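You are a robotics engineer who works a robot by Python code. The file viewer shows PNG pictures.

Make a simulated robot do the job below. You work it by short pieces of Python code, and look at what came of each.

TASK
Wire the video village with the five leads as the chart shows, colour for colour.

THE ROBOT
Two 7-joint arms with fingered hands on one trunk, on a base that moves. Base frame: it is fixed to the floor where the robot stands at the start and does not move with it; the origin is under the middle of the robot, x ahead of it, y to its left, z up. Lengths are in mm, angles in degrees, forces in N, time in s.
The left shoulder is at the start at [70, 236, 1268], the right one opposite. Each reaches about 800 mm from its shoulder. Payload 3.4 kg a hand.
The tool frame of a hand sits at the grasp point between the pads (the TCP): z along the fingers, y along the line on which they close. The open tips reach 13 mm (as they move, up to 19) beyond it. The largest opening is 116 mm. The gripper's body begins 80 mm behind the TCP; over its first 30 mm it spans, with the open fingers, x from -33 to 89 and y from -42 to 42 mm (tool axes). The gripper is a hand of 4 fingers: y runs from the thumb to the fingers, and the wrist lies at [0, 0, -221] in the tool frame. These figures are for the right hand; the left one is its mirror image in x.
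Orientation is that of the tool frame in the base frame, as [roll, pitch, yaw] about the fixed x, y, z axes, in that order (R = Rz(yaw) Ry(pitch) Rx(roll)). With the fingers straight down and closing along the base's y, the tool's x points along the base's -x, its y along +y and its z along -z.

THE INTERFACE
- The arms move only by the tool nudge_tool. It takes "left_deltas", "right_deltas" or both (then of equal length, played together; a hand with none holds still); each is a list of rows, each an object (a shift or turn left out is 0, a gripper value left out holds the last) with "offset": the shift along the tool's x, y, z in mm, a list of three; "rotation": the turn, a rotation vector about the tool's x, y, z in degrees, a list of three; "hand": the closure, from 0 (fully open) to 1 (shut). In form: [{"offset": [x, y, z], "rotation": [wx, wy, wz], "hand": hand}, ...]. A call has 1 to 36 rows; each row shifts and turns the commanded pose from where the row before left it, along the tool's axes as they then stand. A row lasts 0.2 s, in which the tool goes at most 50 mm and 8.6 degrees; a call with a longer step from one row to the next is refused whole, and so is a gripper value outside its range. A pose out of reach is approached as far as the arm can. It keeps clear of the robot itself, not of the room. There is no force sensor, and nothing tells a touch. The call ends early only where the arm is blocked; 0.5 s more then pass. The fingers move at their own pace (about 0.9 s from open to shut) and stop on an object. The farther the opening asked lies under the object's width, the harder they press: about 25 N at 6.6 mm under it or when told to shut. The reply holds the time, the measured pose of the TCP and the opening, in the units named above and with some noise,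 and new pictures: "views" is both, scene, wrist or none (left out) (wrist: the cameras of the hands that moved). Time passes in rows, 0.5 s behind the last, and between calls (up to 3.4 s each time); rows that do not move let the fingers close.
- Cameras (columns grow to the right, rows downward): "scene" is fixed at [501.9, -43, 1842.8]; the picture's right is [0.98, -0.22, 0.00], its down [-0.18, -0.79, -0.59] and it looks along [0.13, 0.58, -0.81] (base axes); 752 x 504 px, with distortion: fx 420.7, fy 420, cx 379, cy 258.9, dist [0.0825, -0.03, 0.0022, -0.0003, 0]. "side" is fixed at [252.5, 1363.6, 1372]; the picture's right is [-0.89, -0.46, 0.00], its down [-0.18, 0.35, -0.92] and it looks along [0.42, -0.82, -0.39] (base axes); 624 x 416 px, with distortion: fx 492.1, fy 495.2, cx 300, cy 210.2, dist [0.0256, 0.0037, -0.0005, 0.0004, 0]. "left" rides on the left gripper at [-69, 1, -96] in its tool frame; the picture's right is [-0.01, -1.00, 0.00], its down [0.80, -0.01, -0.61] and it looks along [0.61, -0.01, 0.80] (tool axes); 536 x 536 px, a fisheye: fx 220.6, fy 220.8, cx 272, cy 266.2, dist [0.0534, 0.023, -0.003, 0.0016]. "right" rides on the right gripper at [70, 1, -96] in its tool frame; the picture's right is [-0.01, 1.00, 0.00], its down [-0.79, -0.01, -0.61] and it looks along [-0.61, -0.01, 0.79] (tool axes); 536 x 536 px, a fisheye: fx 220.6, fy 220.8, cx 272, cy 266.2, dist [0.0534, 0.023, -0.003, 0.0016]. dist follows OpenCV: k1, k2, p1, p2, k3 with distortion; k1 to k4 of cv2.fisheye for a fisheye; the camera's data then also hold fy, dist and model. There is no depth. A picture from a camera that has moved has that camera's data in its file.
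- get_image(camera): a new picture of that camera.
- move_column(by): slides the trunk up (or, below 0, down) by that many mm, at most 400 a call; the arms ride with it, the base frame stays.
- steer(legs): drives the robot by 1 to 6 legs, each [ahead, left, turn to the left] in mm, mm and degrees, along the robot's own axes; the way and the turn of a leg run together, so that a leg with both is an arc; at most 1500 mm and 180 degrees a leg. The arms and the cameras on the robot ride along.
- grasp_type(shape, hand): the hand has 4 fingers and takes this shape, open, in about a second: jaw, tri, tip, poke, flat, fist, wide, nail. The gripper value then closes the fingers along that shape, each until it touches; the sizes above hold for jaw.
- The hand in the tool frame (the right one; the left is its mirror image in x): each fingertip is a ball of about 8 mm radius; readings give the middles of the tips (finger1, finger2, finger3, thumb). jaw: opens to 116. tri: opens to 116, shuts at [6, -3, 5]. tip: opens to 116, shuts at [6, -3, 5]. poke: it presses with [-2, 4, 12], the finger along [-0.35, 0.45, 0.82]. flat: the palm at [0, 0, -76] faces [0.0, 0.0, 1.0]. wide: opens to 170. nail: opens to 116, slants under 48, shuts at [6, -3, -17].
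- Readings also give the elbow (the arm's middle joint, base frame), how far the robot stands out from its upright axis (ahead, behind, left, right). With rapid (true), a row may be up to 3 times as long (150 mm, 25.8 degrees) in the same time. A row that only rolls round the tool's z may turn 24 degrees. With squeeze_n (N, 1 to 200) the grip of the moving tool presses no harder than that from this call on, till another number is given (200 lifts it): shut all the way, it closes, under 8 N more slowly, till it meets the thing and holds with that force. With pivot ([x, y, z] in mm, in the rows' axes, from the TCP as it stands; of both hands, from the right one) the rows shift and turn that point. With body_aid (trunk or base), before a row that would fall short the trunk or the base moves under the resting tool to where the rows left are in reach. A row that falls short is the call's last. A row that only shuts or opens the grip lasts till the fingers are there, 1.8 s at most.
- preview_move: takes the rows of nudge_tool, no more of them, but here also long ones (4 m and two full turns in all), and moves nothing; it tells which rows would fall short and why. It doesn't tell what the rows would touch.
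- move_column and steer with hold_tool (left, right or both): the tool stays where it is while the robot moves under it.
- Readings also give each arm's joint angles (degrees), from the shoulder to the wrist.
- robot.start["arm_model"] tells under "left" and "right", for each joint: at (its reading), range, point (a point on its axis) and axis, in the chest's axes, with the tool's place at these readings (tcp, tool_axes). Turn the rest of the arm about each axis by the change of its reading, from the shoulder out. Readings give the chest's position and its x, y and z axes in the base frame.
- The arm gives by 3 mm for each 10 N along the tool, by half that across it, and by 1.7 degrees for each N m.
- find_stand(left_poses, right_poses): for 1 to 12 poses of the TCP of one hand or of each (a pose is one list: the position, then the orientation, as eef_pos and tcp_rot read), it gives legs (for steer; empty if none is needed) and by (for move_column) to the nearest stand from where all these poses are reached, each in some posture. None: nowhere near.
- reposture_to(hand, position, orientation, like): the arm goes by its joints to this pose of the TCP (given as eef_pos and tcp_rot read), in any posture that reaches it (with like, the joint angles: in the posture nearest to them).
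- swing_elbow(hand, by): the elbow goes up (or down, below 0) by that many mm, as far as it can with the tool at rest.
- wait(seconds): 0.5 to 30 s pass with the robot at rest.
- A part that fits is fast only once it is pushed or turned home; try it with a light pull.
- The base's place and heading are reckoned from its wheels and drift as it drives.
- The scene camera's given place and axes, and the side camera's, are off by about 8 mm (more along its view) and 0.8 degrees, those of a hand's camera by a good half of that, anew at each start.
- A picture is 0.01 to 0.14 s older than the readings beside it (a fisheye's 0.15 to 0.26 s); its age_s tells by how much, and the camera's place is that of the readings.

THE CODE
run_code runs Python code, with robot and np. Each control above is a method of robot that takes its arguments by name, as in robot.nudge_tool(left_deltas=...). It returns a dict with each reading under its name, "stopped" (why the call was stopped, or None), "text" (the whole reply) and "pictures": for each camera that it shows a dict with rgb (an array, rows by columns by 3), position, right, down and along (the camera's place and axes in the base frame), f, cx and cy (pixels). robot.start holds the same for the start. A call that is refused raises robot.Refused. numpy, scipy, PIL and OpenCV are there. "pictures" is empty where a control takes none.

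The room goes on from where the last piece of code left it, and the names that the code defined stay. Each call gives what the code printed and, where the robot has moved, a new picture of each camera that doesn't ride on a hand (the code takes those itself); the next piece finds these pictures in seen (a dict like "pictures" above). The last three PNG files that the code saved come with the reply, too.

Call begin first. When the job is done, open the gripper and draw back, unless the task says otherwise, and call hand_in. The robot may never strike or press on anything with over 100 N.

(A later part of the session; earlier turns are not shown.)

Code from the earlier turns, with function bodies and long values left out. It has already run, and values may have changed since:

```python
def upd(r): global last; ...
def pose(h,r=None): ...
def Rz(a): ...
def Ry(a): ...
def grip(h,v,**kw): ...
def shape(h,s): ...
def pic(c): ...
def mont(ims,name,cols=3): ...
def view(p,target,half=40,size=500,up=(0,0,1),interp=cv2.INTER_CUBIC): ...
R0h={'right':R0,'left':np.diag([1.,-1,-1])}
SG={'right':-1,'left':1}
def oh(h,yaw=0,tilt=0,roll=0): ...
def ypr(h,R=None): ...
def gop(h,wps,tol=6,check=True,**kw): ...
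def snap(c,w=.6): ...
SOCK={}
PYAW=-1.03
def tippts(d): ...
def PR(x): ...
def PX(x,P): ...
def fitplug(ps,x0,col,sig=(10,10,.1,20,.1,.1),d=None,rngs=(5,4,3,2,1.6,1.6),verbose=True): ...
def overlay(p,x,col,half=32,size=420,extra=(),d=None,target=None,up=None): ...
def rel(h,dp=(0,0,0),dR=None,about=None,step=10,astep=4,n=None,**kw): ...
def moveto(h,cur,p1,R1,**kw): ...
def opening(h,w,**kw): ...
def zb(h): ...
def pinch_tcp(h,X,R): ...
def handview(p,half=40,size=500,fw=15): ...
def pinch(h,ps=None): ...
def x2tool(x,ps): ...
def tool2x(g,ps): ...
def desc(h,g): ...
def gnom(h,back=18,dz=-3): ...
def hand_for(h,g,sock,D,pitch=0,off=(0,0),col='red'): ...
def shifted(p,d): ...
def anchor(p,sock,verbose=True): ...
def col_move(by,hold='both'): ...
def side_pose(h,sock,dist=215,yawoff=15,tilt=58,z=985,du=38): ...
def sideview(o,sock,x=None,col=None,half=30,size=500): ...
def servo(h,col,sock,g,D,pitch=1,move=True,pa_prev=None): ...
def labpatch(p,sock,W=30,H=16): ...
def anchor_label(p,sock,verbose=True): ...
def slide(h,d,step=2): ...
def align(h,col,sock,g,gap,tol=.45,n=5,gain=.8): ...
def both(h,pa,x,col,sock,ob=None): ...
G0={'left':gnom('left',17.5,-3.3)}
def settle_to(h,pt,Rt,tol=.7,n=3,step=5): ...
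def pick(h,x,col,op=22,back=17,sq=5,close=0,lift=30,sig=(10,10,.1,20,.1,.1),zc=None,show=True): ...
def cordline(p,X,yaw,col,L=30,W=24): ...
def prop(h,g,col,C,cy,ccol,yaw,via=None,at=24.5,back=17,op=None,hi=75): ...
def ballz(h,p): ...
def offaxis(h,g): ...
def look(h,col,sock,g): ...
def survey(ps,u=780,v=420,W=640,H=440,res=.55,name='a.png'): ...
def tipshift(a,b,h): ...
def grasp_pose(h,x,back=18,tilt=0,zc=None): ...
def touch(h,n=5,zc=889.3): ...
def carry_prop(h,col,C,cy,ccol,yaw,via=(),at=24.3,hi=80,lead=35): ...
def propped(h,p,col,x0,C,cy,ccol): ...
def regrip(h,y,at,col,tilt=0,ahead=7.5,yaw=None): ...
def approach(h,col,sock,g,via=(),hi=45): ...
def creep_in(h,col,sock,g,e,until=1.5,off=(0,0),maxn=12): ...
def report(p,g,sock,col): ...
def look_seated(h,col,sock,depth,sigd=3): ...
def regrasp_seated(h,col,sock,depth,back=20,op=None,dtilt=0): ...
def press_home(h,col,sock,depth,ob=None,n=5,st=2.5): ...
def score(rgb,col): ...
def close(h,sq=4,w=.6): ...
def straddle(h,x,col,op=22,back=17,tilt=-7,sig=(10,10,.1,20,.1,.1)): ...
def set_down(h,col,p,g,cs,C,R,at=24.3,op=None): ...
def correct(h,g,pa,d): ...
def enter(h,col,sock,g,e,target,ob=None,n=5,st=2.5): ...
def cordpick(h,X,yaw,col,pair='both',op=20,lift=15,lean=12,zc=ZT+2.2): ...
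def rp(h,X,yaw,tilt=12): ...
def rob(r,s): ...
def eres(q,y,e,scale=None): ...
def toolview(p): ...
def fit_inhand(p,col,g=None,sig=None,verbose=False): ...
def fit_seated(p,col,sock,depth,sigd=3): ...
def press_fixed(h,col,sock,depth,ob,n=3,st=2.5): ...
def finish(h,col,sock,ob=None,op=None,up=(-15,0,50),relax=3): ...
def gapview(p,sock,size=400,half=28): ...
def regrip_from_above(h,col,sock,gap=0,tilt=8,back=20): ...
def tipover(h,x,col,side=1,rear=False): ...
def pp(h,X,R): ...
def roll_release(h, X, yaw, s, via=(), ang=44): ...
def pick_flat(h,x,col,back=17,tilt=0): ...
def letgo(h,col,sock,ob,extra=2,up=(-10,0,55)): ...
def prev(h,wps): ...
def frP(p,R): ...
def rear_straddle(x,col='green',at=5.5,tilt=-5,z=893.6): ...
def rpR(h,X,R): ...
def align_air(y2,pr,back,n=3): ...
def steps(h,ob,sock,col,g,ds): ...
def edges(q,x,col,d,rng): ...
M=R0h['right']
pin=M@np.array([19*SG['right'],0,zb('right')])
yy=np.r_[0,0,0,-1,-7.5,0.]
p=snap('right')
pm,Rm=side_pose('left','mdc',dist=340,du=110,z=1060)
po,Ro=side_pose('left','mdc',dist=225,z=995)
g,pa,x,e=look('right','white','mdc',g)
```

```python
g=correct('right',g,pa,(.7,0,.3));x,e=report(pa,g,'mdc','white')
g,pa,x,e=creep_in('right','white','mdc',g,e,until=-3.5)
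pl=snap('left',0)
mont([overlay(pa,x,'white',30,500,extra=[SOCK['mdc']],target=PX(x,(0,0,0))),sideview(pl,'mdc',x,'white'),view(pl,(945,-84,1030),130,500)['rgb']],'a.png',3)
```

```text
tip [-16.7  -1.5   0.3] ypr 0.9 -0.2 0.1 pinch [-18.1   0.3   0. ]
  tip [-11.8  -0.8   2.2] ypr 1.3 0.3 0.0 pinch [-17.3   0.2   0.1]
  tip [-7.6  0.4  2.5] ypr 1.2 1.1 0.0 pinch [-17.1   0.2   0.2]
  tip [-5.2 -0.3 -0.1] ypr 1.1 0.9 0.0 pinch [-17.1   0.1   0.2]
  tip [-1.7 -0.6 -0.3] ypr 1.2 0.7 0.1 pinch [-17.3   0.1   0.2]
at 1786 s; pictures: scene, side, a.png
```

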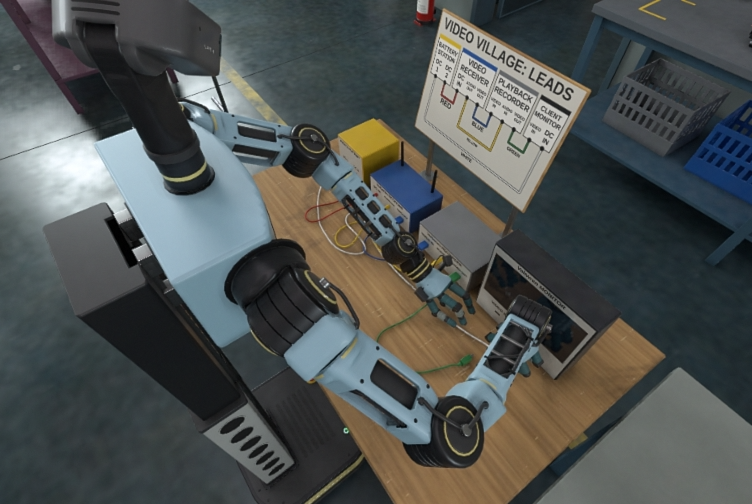

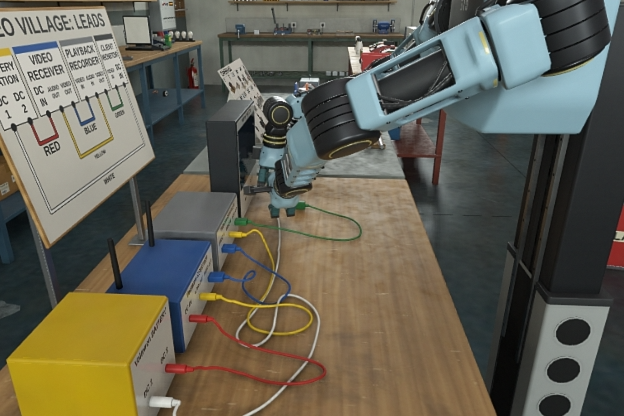

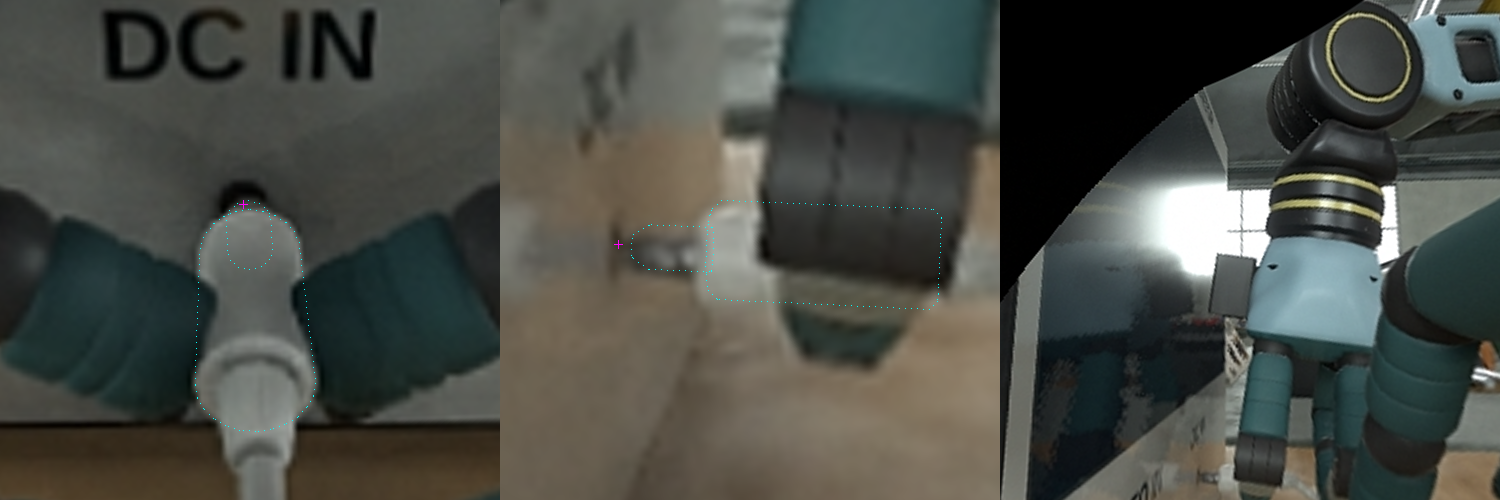

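```python
tip=PX(x,(9.5,0,0))+(pose('right')[0]-pa['pose'][0])
rel('right',Rz(PYAW)@np.array([-1,.5,.4]),Rz(PYAW)@Ry(-2.5)@Rz(-PYAW),about=tip,step=2,astep=1.3)
g,pa,x,e=look('right','white','mdc',g)
pl=snap('left',0)
mont([overlay(pa,x,'white',30,500,extra=[SOCK['mdc']],target=PX(x,(0,0,0))),sideview(pl,'mdc',x,'white'),view(pl,(960,-84,1000),60,500)['rgb']],'a.png',3)
```

```text
tip [-4.7 -0.6  1.2] ypr -0.8 6.5 0.2 pinch [-16.   -0.3   0.3]
at 1794 s; pictures: scene, side, a.png
```

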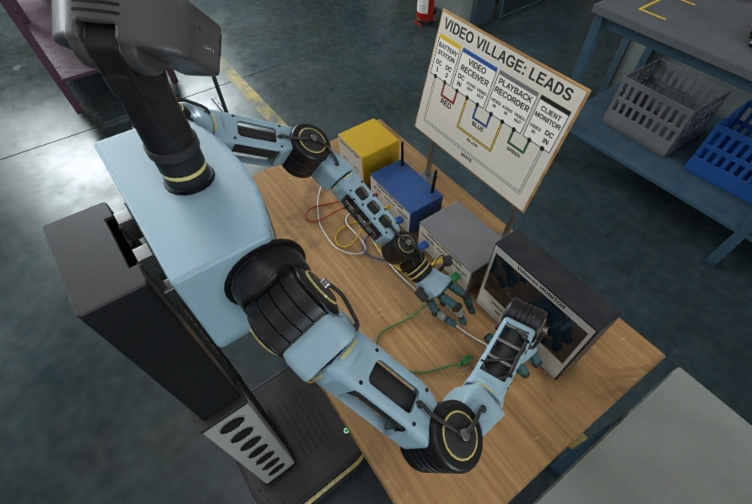

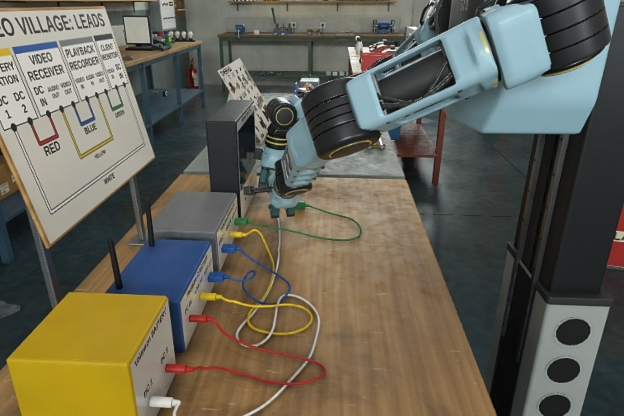

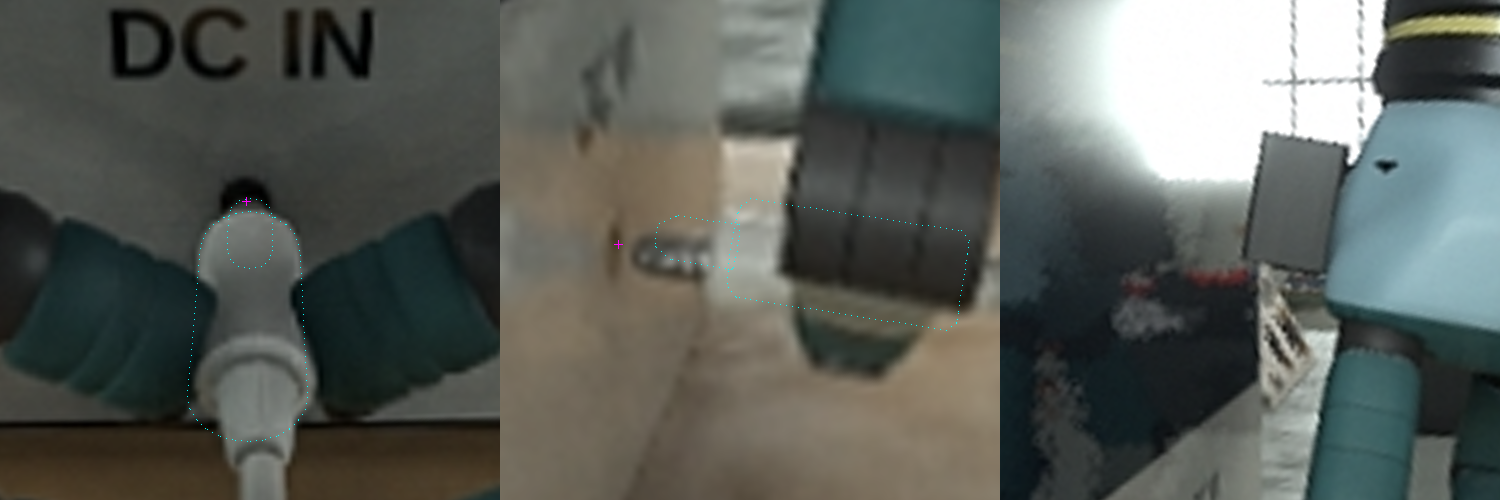

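```python
def steps2(h,ob,sock,ds):
    ims=[]
    for d in ds:
        slide(h,d,step=2.5);ims.append(sideview(snap(ob,.5),sock,size=400))
    mont(ims+[handview(snap(h,0),30,400,22)],'a.png',4)
steps2('right','left','mdc',[(2,.3,.4),(2.5,0,0),(2.5,0,0)])
```

```text
at 1803 s; pictures: scene, side, a.png
```

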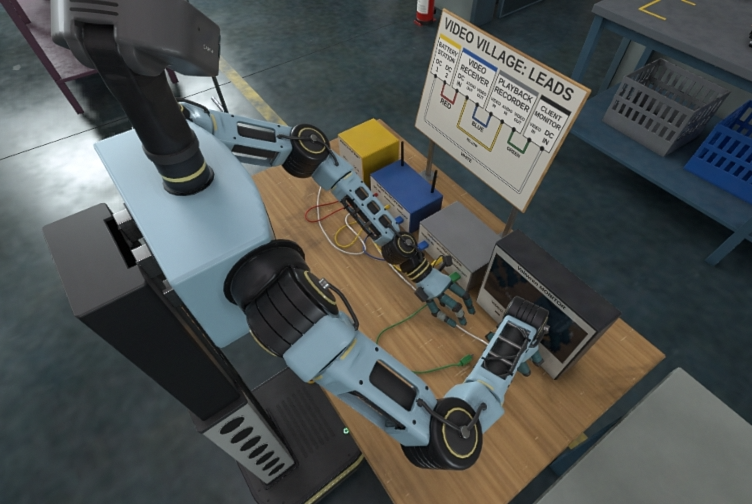

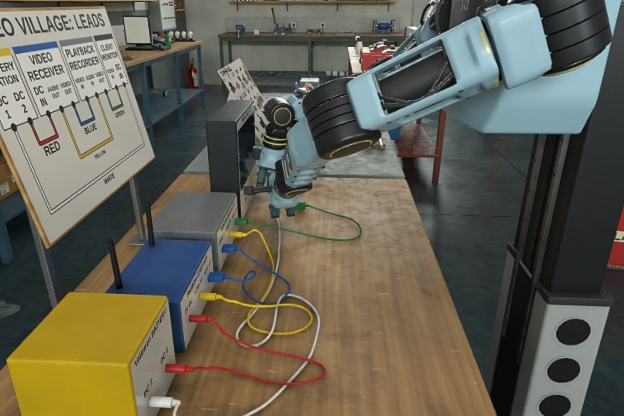

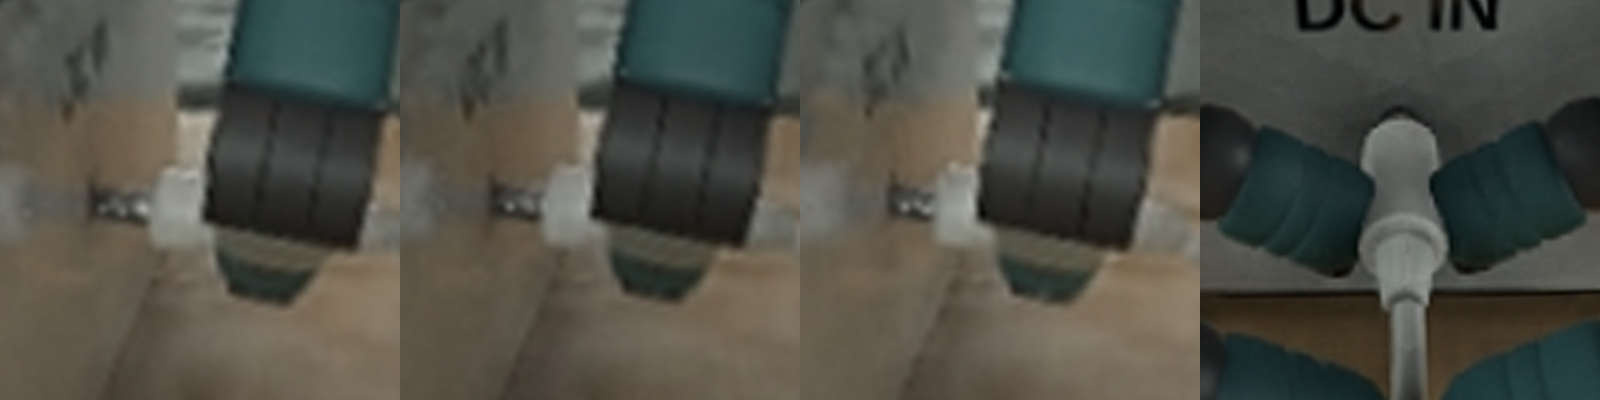

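```python
steps2('right','left','mdc',[(-.8,0,1.2),(0,0,1.0),(2,0,0)])
```

```text
at 1807 s; pictures: scene, side, a.png
```

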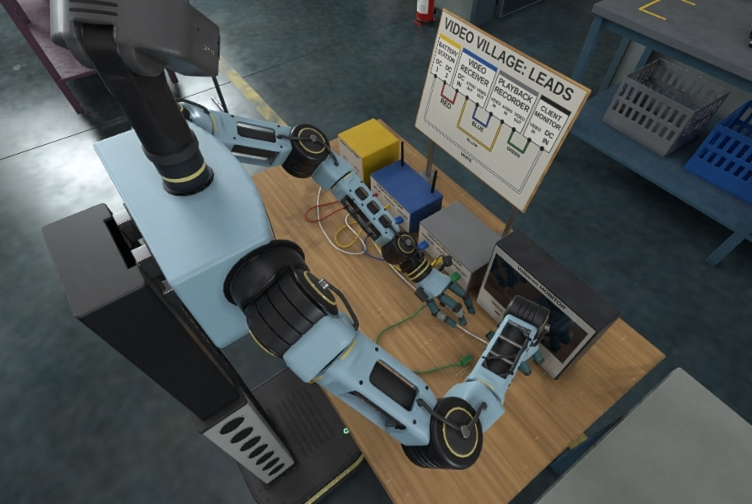

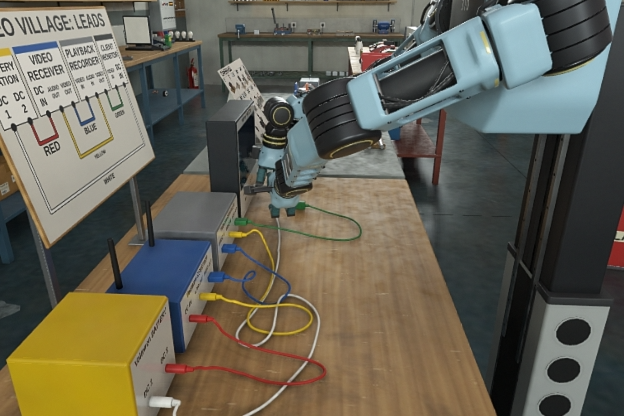

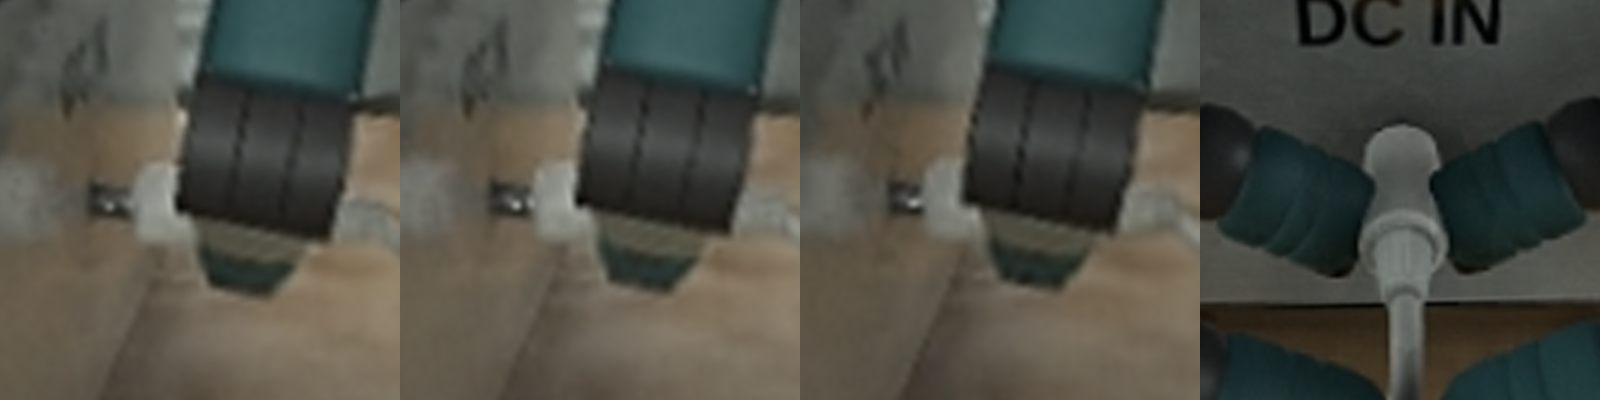

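```python
rel('right',(0,0,.5),Rz(PYAW)@Ry(-3.5)@Rz(-PYAW),about=pinch('right'),step=2,astep=1.2)
a=sideview(snap('left',.5),'mdc',size=400)
slide('right',(2,0,.3),step=2.5);pl=snap('left',.5)
mont([a,sideview(pl,'mdc',size=400),view(pl,(960,-84,1000),60,400)['rgb'],handview(snap('right',0),30,400,22)],'a.png',4);print(ypr('right'))
```

```text
[ 0.55 13.4  -0.19]
at 1809 s; pictures: scene, side, a.png
```

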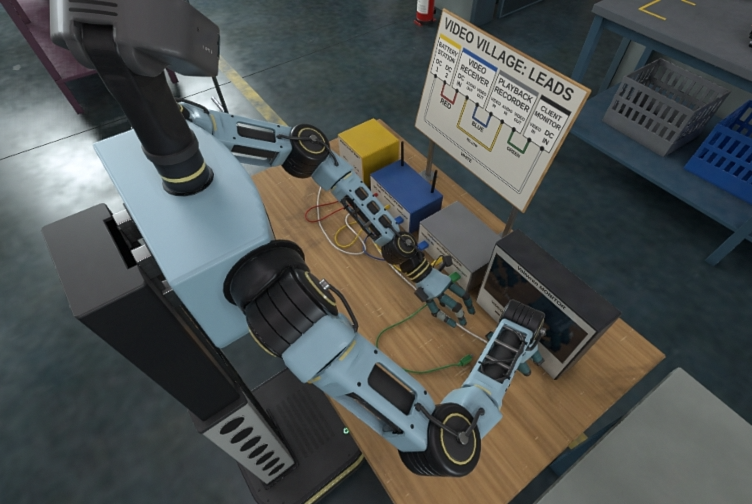

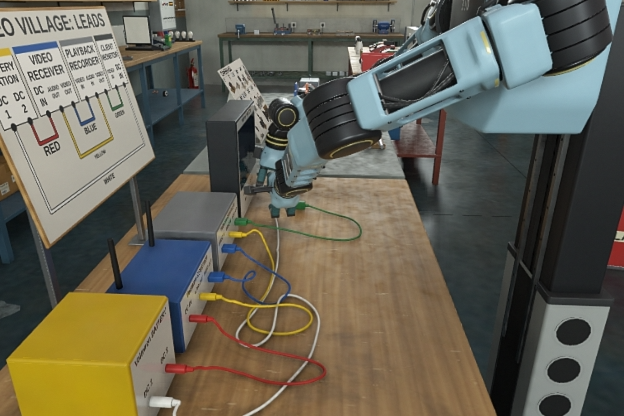

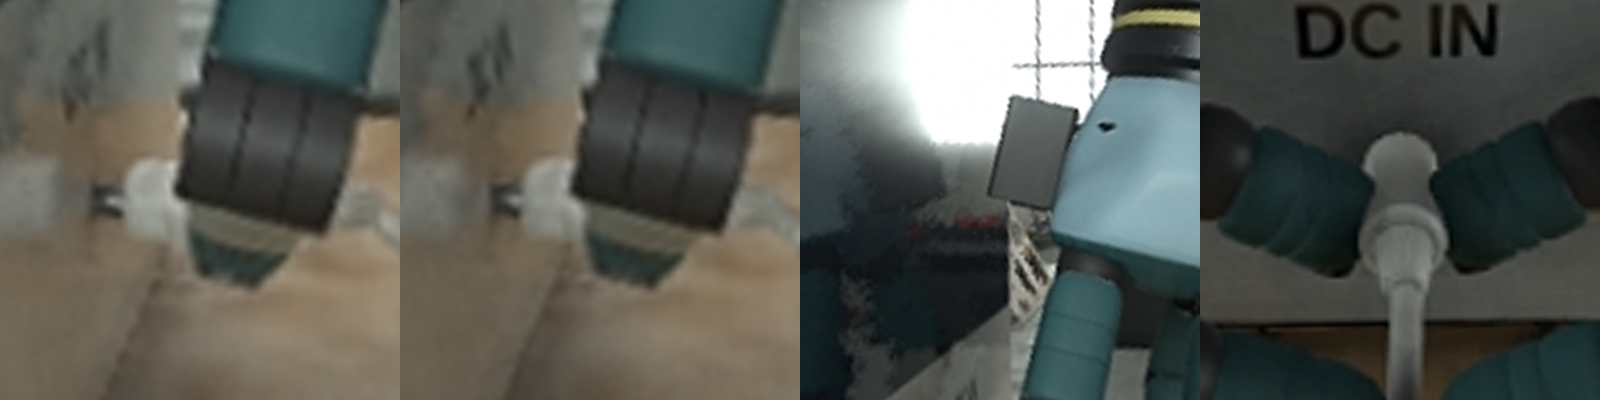

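```python
slide('right',(1.5,0,0),step=2.5);a=sideview(snap('left',.5),'mdc',size=400)
slide('right',(-1.5,0,0))
pa,y=regrasp_seated('right','white','mdc',5.6,back=19,dtilt=2,op=19)
mont([a,sideview(snap('left',0),'mdc',size=400),overlay(pa,y,'white',30,400,extra=[SOCK['mdc']])],'a.png',3)
```

```text
seated: gap 4.3 side -0.1/0.0 yaw 0.0 pitch -1.9 n 56 rms 0.19;  pinch from face -15.8, from socket axis [-20.1  -0.    3. ]
  seated: gap 4.5 side -0.2/0.1 yaw -1.2 pitch 0.8 n 54 rms 0.19;  pinch from face -18.2, from socket axis [-22.7   0.3  -0.1]
at 1815 s; pictures: scene, side, a.png
```

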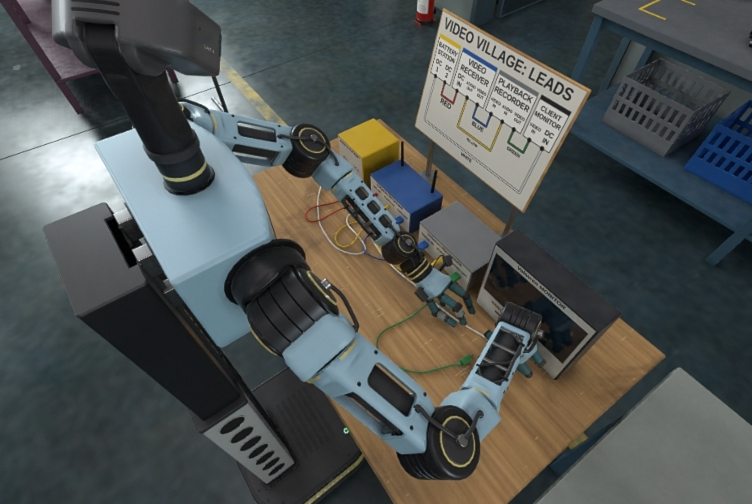

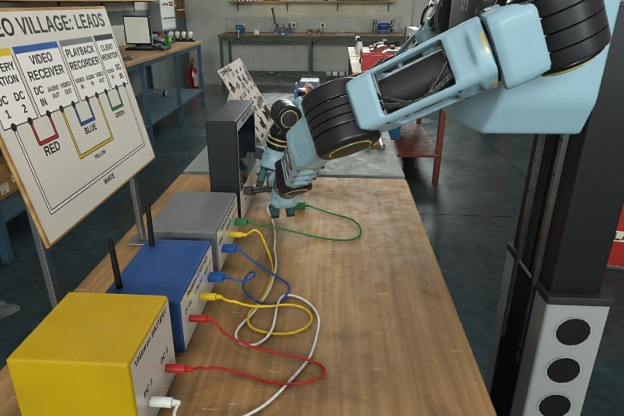

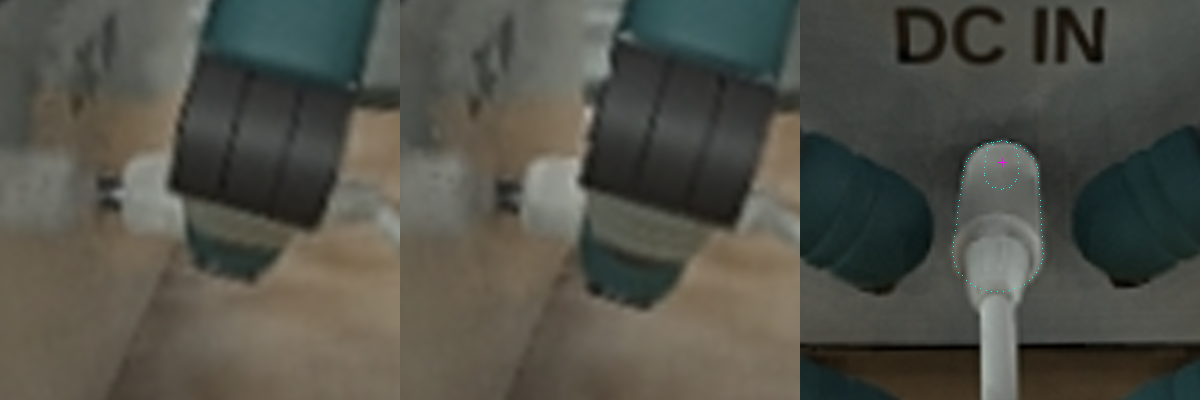

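```python
slide('right',(-1.5,0,0))
grip('right',1,squeeze_n=30)
press_fixed('right','white','mdc',7,'left',4,st=2.5)
```

```text
seated: gap 5.6 side -0.1/0.0 yaw -0.8 pitch 1.8 n 25 rms 0.05;  pinch from face -17.9, from socket axis [-23.5   0.4  -0.7]
  seated: gap 4.9 side -0.1/0.0 yaw -1.8 pitch 1.2 n 23 rms 0.05;  pinch from face -18.3, from socket axis [-23.2   0.8  -0.1]
  seated: gap 1.9 side -0.1/-0.0 yaw -1.6 pitch 0.5 n 23 rms 0.06;  pinch from face -17.9, from socket axis [-19.9   0.7   0.1]
  seated: gap 0.6 side -0.0/-0.1 yaw -0.9 pitch 0.1 n 23 rms 0.05;  pinch from face -17.4, from socket axis [-18.    0.3  -0. ]
at 1822 s; pictures: scene, side, b.png
```

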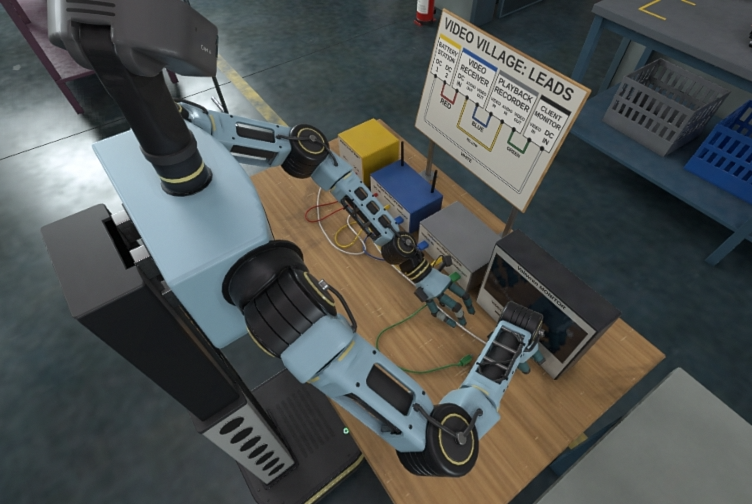

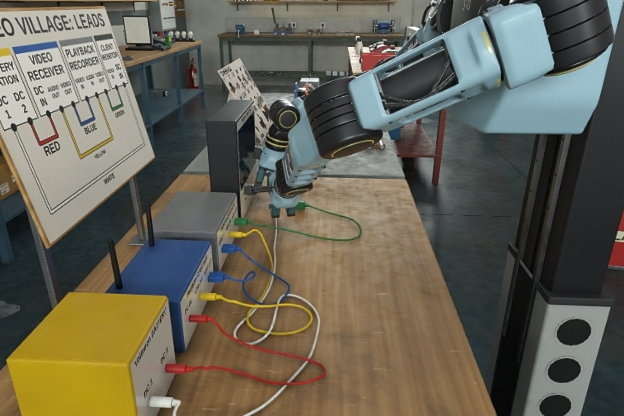

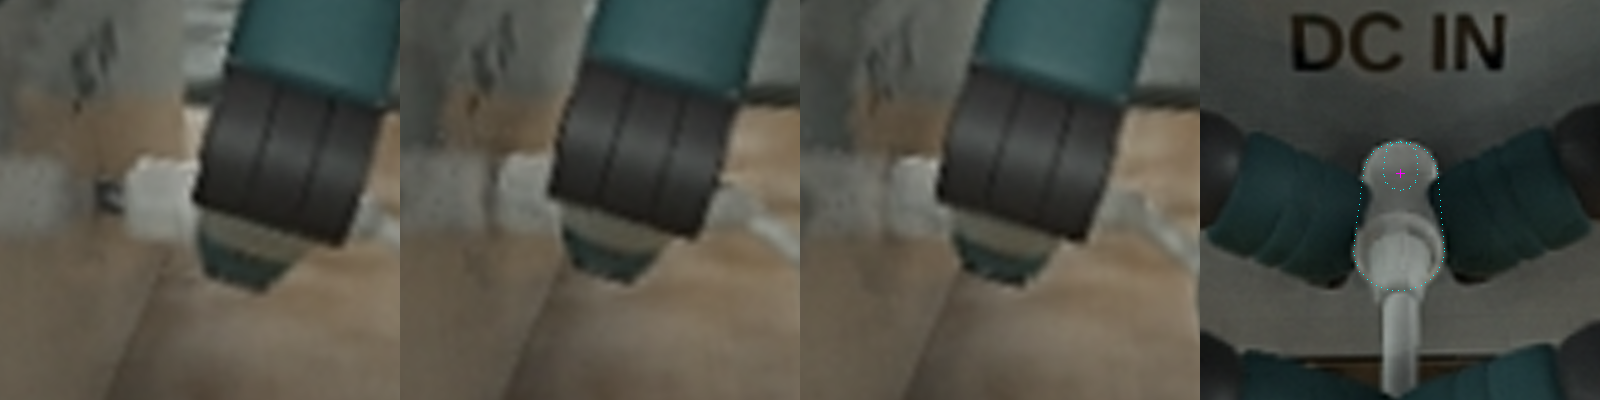

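```python
letgo('right','white','mdc','left',extra=2,up=(-20,0,55))
```

```text
at 1829 s; pictures: scene, side, a.png
```

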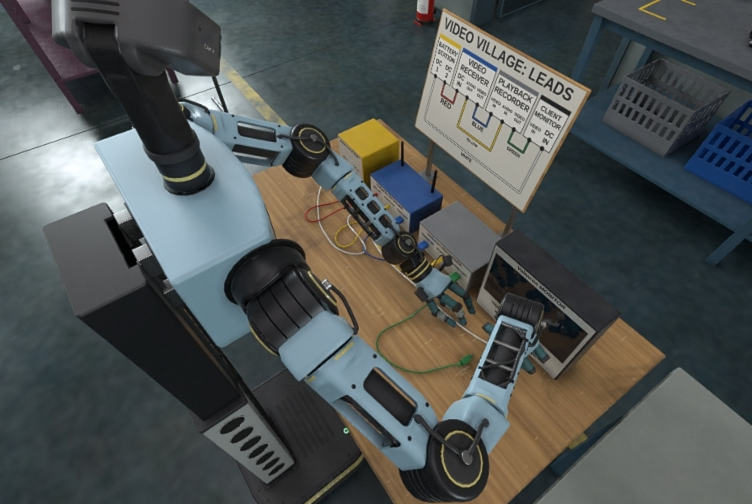

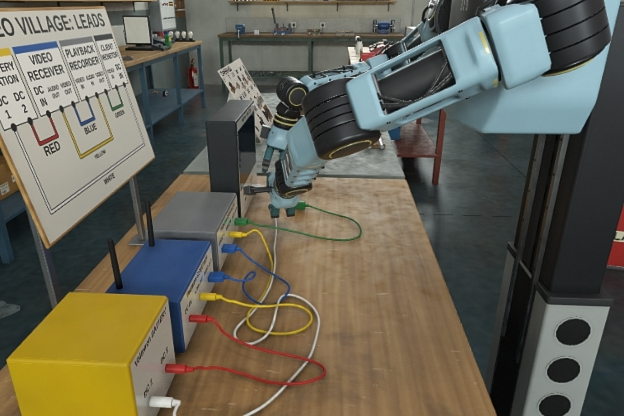

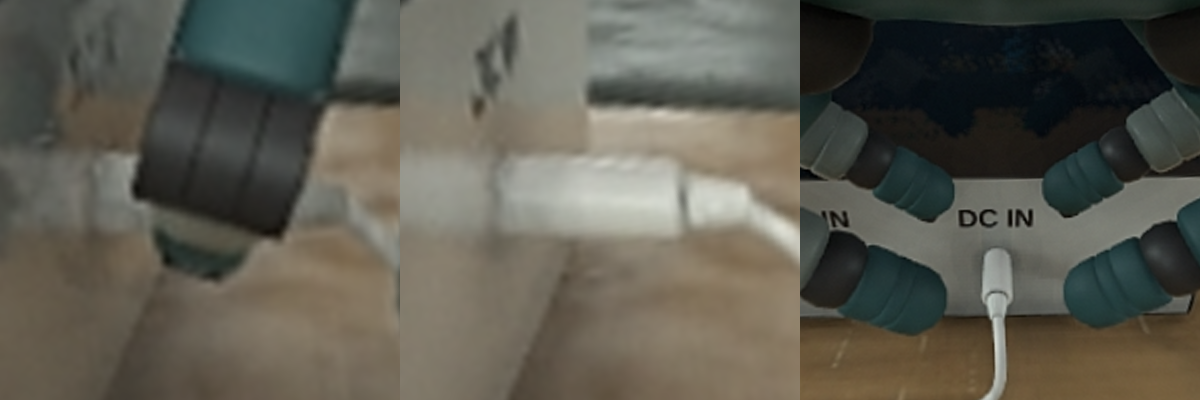

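```python
gop('left',[(pm,Rm),([800,330,1030],oh('left',0)),([780,420,1020],oh('left',0))],quiet=True)
gop('right',[([840,-50,985],oh('right',-10,0)),([805,-25,960],oh('right',-15,-5))],quiet=True)
shape('right','jaw');opening('right',116);pr=snap('right')
survey([pr],790,30,360,340,.45)
xb=fitplug([pr],[840,-32,890.3,-20,0,90],'green',sig=(10,10,.1,20,.1,.1),rngs=(8,6,5,4,3,2,1.6))
for P in([754,95],[735,90],[770,105]):
    prev('left',[([740,250,990],oh('left',0)),([*P,940],oh('left',0,-5)),([*P,897],oh('left',0,-5))])
```

```text
left at [ 785.1   423.46 1019.5 ] err [ 5.1   3.46 -0.5 ] ang 0.6 open 25.9 J [ 46.  46. -68. 127.  59. -98. -17.] elb [ 674.  708. 1212.]
right at [806.22 -21.   959.1 ] err [ 1.22  4.   -0.9 ] ang 0.6 open 26.4 J [ 16.  65. -37. 114.  64. -87. -39.] elb [ 566. -182. 1230.]
green fit [850.2  -31.36 890.27  -5.38   0.01  89.93] n [70] rms 0.29 mean 0.13
7 left hand would fall short: row 6, 7 (row 6: the arm would meet the robot's body; short by 35.0 mm and 1.0 degrees; the last pose is in reach with the trunk moved by -200.0 mm; with body_aid the robot looks for a place from which the rows are in reach)
left fingertips at the last pose, as now bent (
7 left hand would fall short: row 6, 7 (row 6: the arm would meet the robot's body; short by 27.0 mm and 1.0 degrees; the last pose is in reach with the trunk moved by -250.0 mm; with body_aid the robot looks for a place from which the rows are in reach)
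left fingertips at the last pose, as now bent (
6 left hand would fall short: row 5, 6 (row 5: the arm would meet the robot's body; short by 29.0 mm and 1.0 degrees; the last pose is in reach with the trunk moved by -100.0 mm; with body_aid the robot looks for a place from which the rows are in reach)
left fingertips at the last pose, as now bent (
at 1839 s; pictures: scene, side, a.png
```

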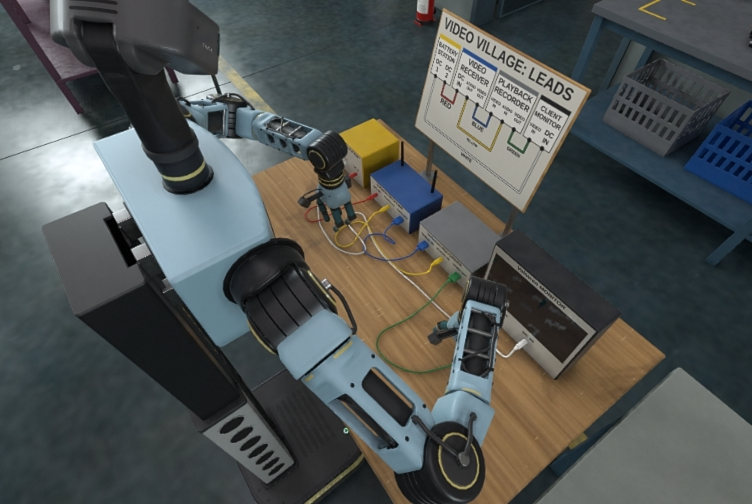

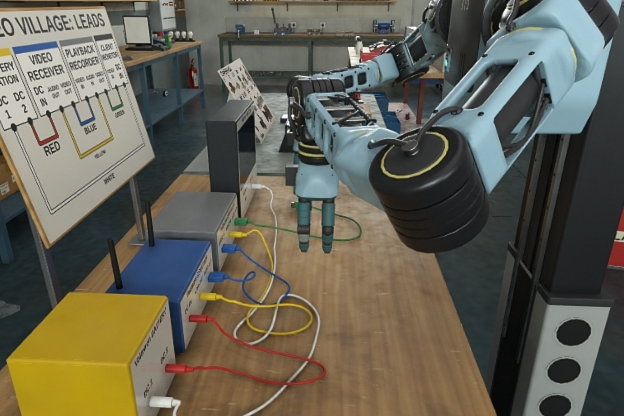

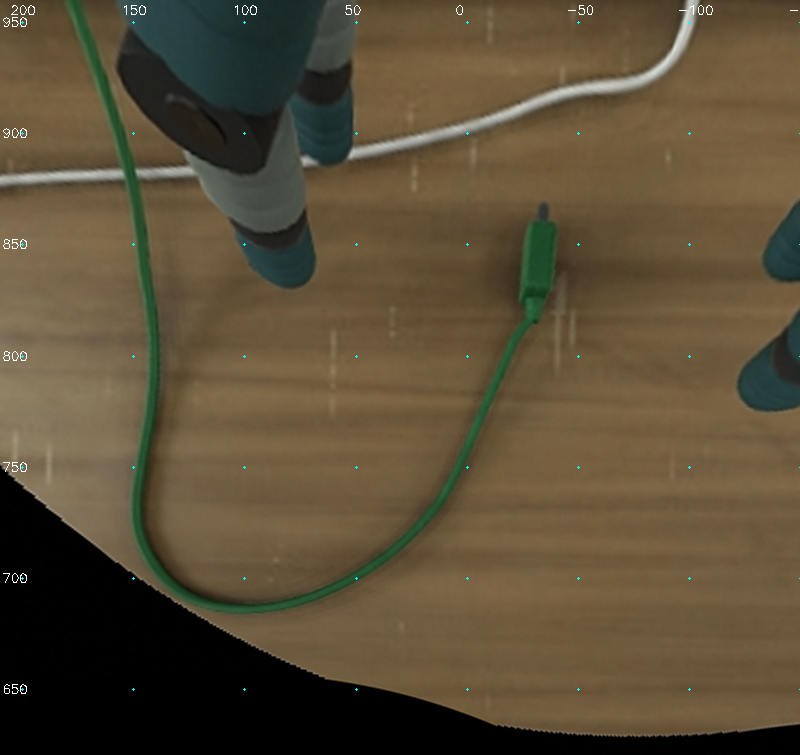

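```python
upd(robot.swing_elbow(hand='left',by=80));gop('left',[([790,520,1030],oh('left',0))])
xb,p=straddle('right',xb,'green',op=24,back=14,tilt=-7)
```

```text
left at [ 789.52  516.   1029.1 ] err [-0.48 -4.   -0.9 ] ang 0.2 open 25.9 J [ 77.  68. -97. 131.  74. -79. -25.] elb [ 638.  774. 1315.]
right at [819.47 -30.71 917.7 ] err [ 1.4  -2.37 -2.68] ang 0.3 open 23.9 J [ 19.  59. -41. 103.  61. -86. -54.] elb [ 579. -166. 1205.]
green fit [850.46 -31.4  890.2   -4.53   0.02  89.89] n [78] rms 0.51 mean 0.27
  to grasp [ -0.85   1.71 -19.35] ypr [-5.41 -7.29 -0.11]
green fit [850.92 -30.88 890.18  -4.98   0.01  89.89] n [79] rms 0.39 mean 0.05
  to grasp [ 0.36  0.17 -6.05] ypr [-4.43 -6.78  0.13]
  touch [893.3 888.8 888.9]
green fit [850.89 -31.62 890.16  -4.29   0.02  89.87] n [67] rms 0.38 mean 0.07
  pinch in plug frame [-14.03  -0.75  -2.13]
at 1851 s; pictures: scene, side, b.png
```

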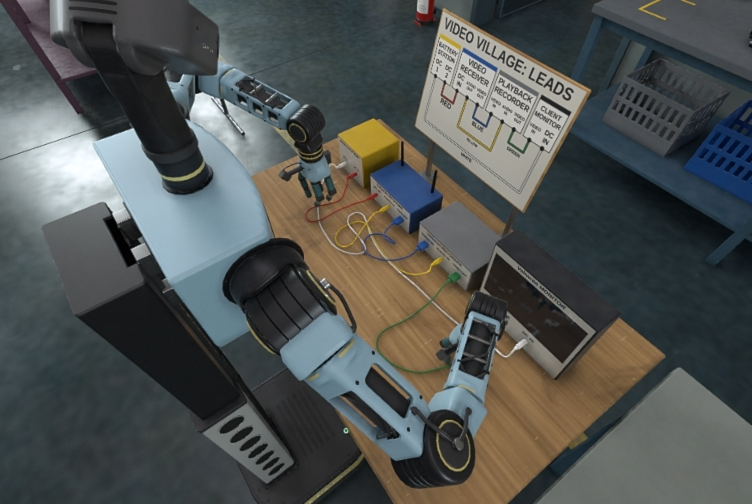

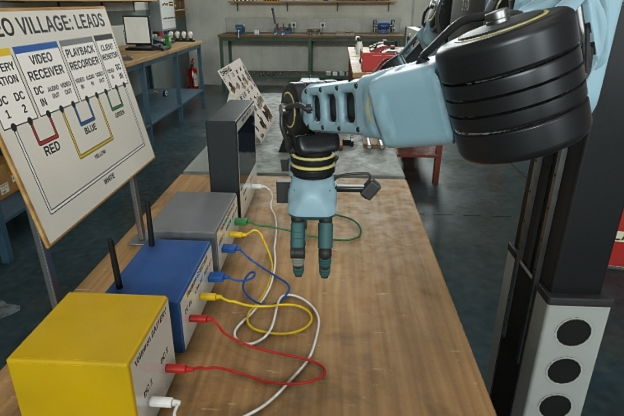

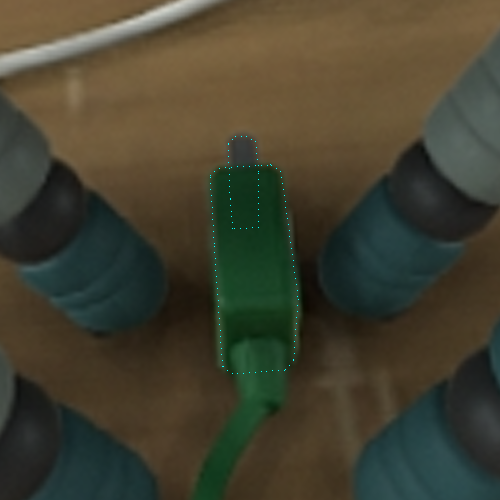

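```python
rel('right',(0,0,2));opening('right',2,squeeze_n=10);upd(robot.wait(seconds=.6))
rel('right',(0,0,25),step=8)
R=oh('right',15,-7)
gop('right',[pp('right',[815,40,955],oh('right',0,-7)),pp('right',[785,170,955],R),pp('right',[780,218,925],R),pp('right',[782,220,897],R)],step=15,quiet=True)
p=snap('right',.5);moveto('right',p['pose'],*pp('right',[782,220,890],R),step=3)
opening('right',26);rel('right',(0,0,55),step=12)
gop('right',[([790,110,1000],oh('right',0)),([790,-30,1010],oh('right',0))],quiet=True)
opening('left',40)
gop('left',[([770,350,1000],oh('left',0)),([778,222,950],oh('left',10))],quiet=True)
pl=snap('left')
xb=fitplug([pl],[796,224,890.3,12,0,90],'green',sig=(10,10,.1,20,.1,.1),rngs=(8,6,5,4,3,2,1.6))
mont([overlay(pl,xb,'green',60,500)],'a.png')
```

```text
left at [775.93 223.61 953.  ] err [-2.07  1.61  3.  ] ang 0.4 open 40.2 J [ 65.   5. -98.  93.  64. -82.  12.] elb [ 761.  523. 1231.]
green fit [793.71 229.46 890.24  42.8    0.01  89.61] n [76] rms 0.23 mean 0.14
at 1872 s; pictures: scene, side, a.png
```

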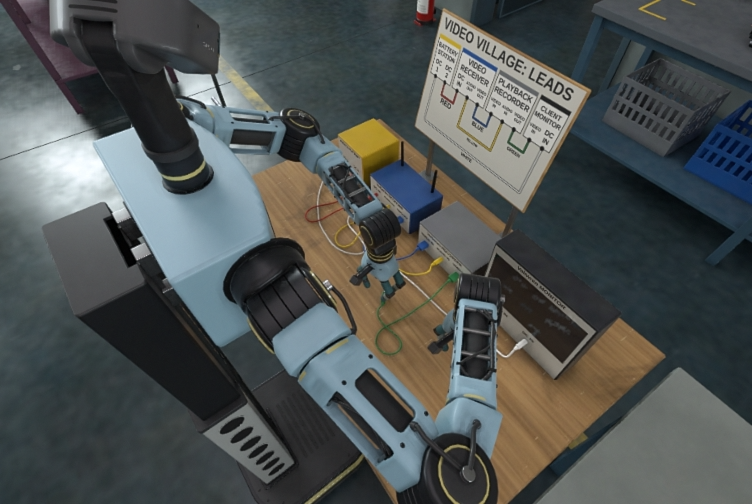

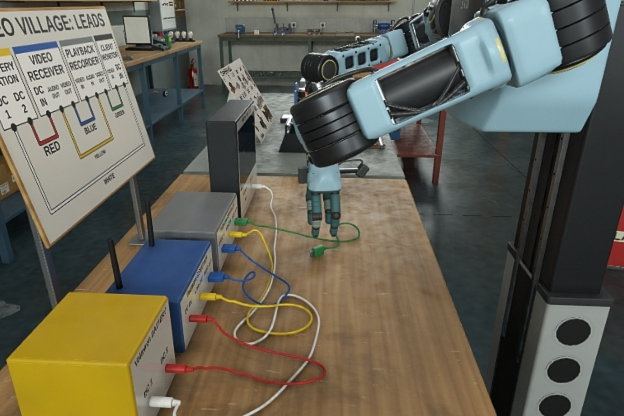

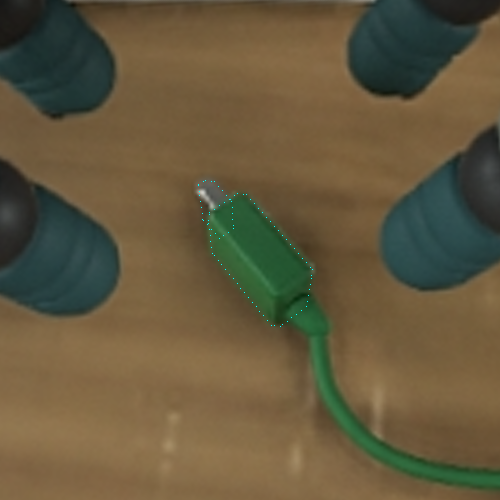

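```python
xb,p=rear_straddle(xb)
```

```text
green fit [794.33 228.48 890.2   43.84   0.03  89.6 ] n [74] rms 0.20 mean 0.10
green fit [794.51 228.87 890.21  43.25   0.02  89.59] n [71] rms 0.18 mean -0.04
green fit [795.06 230.09 890.25  43.13   0.02  89.57] n [74] rms 0.29 mean -0.13
green fit [795.02 229.84 890.33  43.4    0.01  89.57] n [75] rms 0.31 mean -0.20
  rear pinch rel. to face [-4.9   0.07  4.12]
at 1880 s; pictures: scene, side, b.png
```

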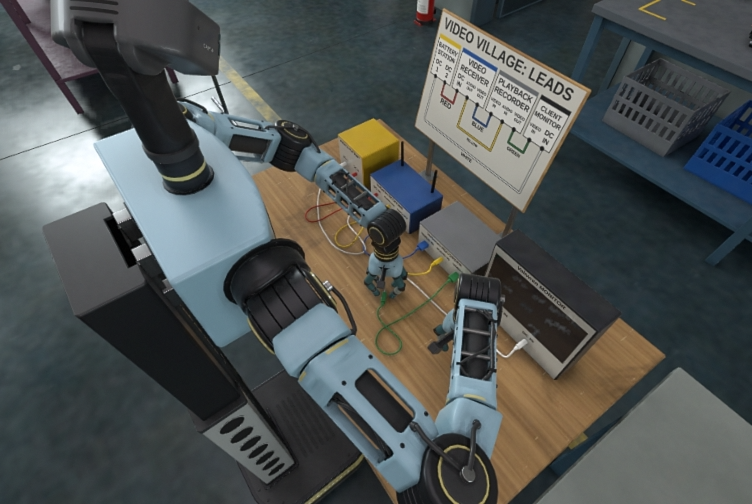

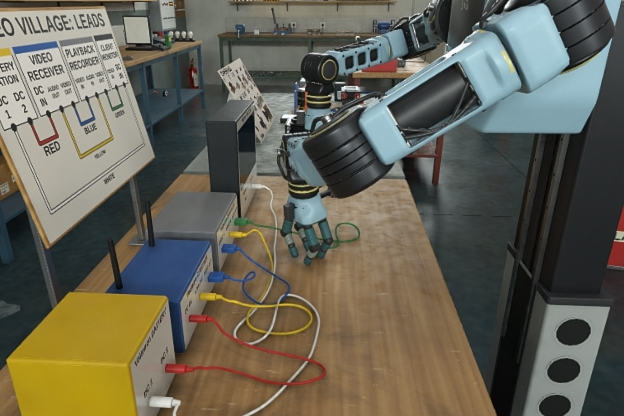

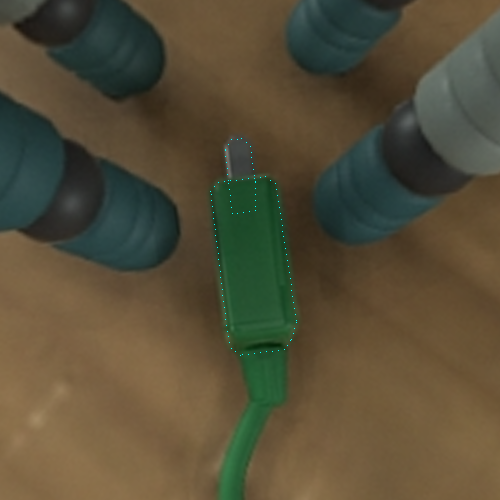

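```python
rel('left',Rz(xb[3])@np.array([-.6,0,-.6]));p=snap('left',.5);gL=x2tool(xb,p['pose'])
opening('left',2,squeeze_n=14);upd(robot.wait(seconds=.6))
rel('left',(0,0,25),step=8)
gop('left',[rpR('left',[805,215,955],oh('left',20,-5,-30)),rpR('left',[825,185,968],oh('left',2,-5,-90))],step=15,astep=6)
pl=snap('left');y=fitplug([pl],tool2x(gL,pl['pose']),'green',sig=(1.5,1.5,1,25,10,5),rngs=(8,6,5,4,3,2,1.6))
mont([overlay(pl,y,'green',45,450),view(pic('scene'),y[:3],120,450)['rgb']],'a.png')
```

```text
left at [844.28 188.88 968.6 ] err [0.05 0.08 0.6 ] ang 0.1 open 5.5 J [  23.   13.  -54.   61.  134.  -57. -117.] elb [ 636.  572. 1111.]
green fit [834.27 180.38 968.64  11.07  -1.96   4.82] n [33] rms 0.27 mean -0.05
at 1889 s; pictures: scene, side, a.png
```

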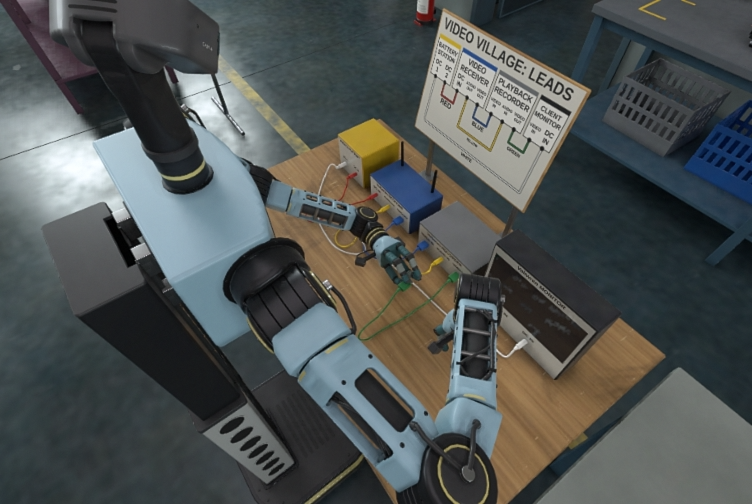

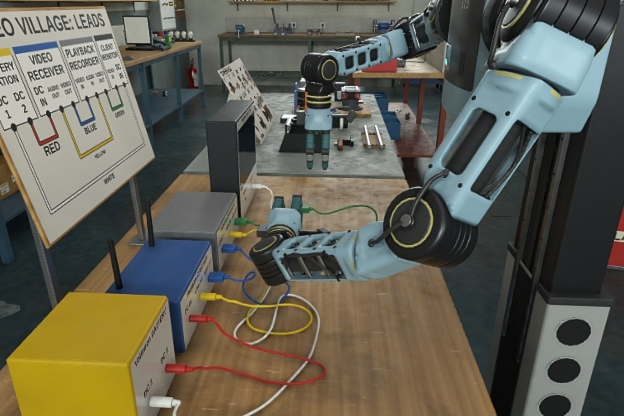

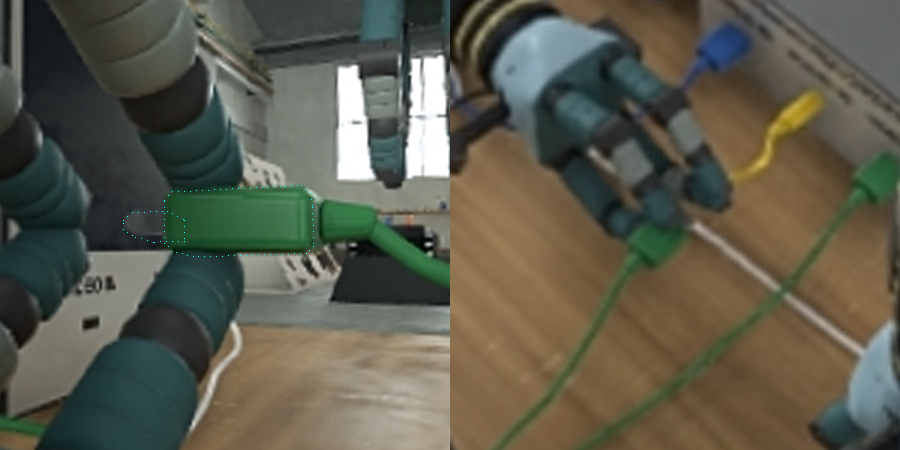

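```python
gL=x2tool(y,pl['pose'])
shape('right','nail');opening('right',32)
R=oh('right',y[3]-3,15)
w=[pp('right',PX(y,(-25,-110,50)),oh('right',0,6)),pp('right',PX(y,(-40,0,30)),R),pp('right',PX(y,(-40,0,6)),R)]
gop('right',w,step=15)
pr=snap('right');pl=snap('left',0)
yl=fitplug([pl],tool2x(gL,pl['pose']),'green',sig=(1.5,1.5,1,10,5,3));y2=fitplug([pr,pl],yl,'green',sig=(4,4,4,10,5,5),rngs=(5,4,3,2,1.6))
print(offaxis('right',x2tool(y2,pr['pose'])))
mont([overlay(pr,y2,'green',45,500),overlay(pl,y2,'green',45,500,extra=[pinch('right',pr['pose'])])],'a.png')
```

```text
right at [778.43 170.53 955.3 ] err [-3.25  0.22  1.23] ang 0.1 open 31.3 J [ 18.  43. -59. 130.  24. -91. -31.] elb [ 591. -111. 1149.]
green fit [833.33 180.22 968.23   7.86  -1.58   4.97] n [38] rms 0.22 mean -0.01
green fit [831.31 183.28 968.36   4.27  -0.55   3.11] n [26, 34] rms 0.32 mean 0.10
[-39.31  -7.21   9.48]
at 1897 s; pictures: scene, side, a.png
```

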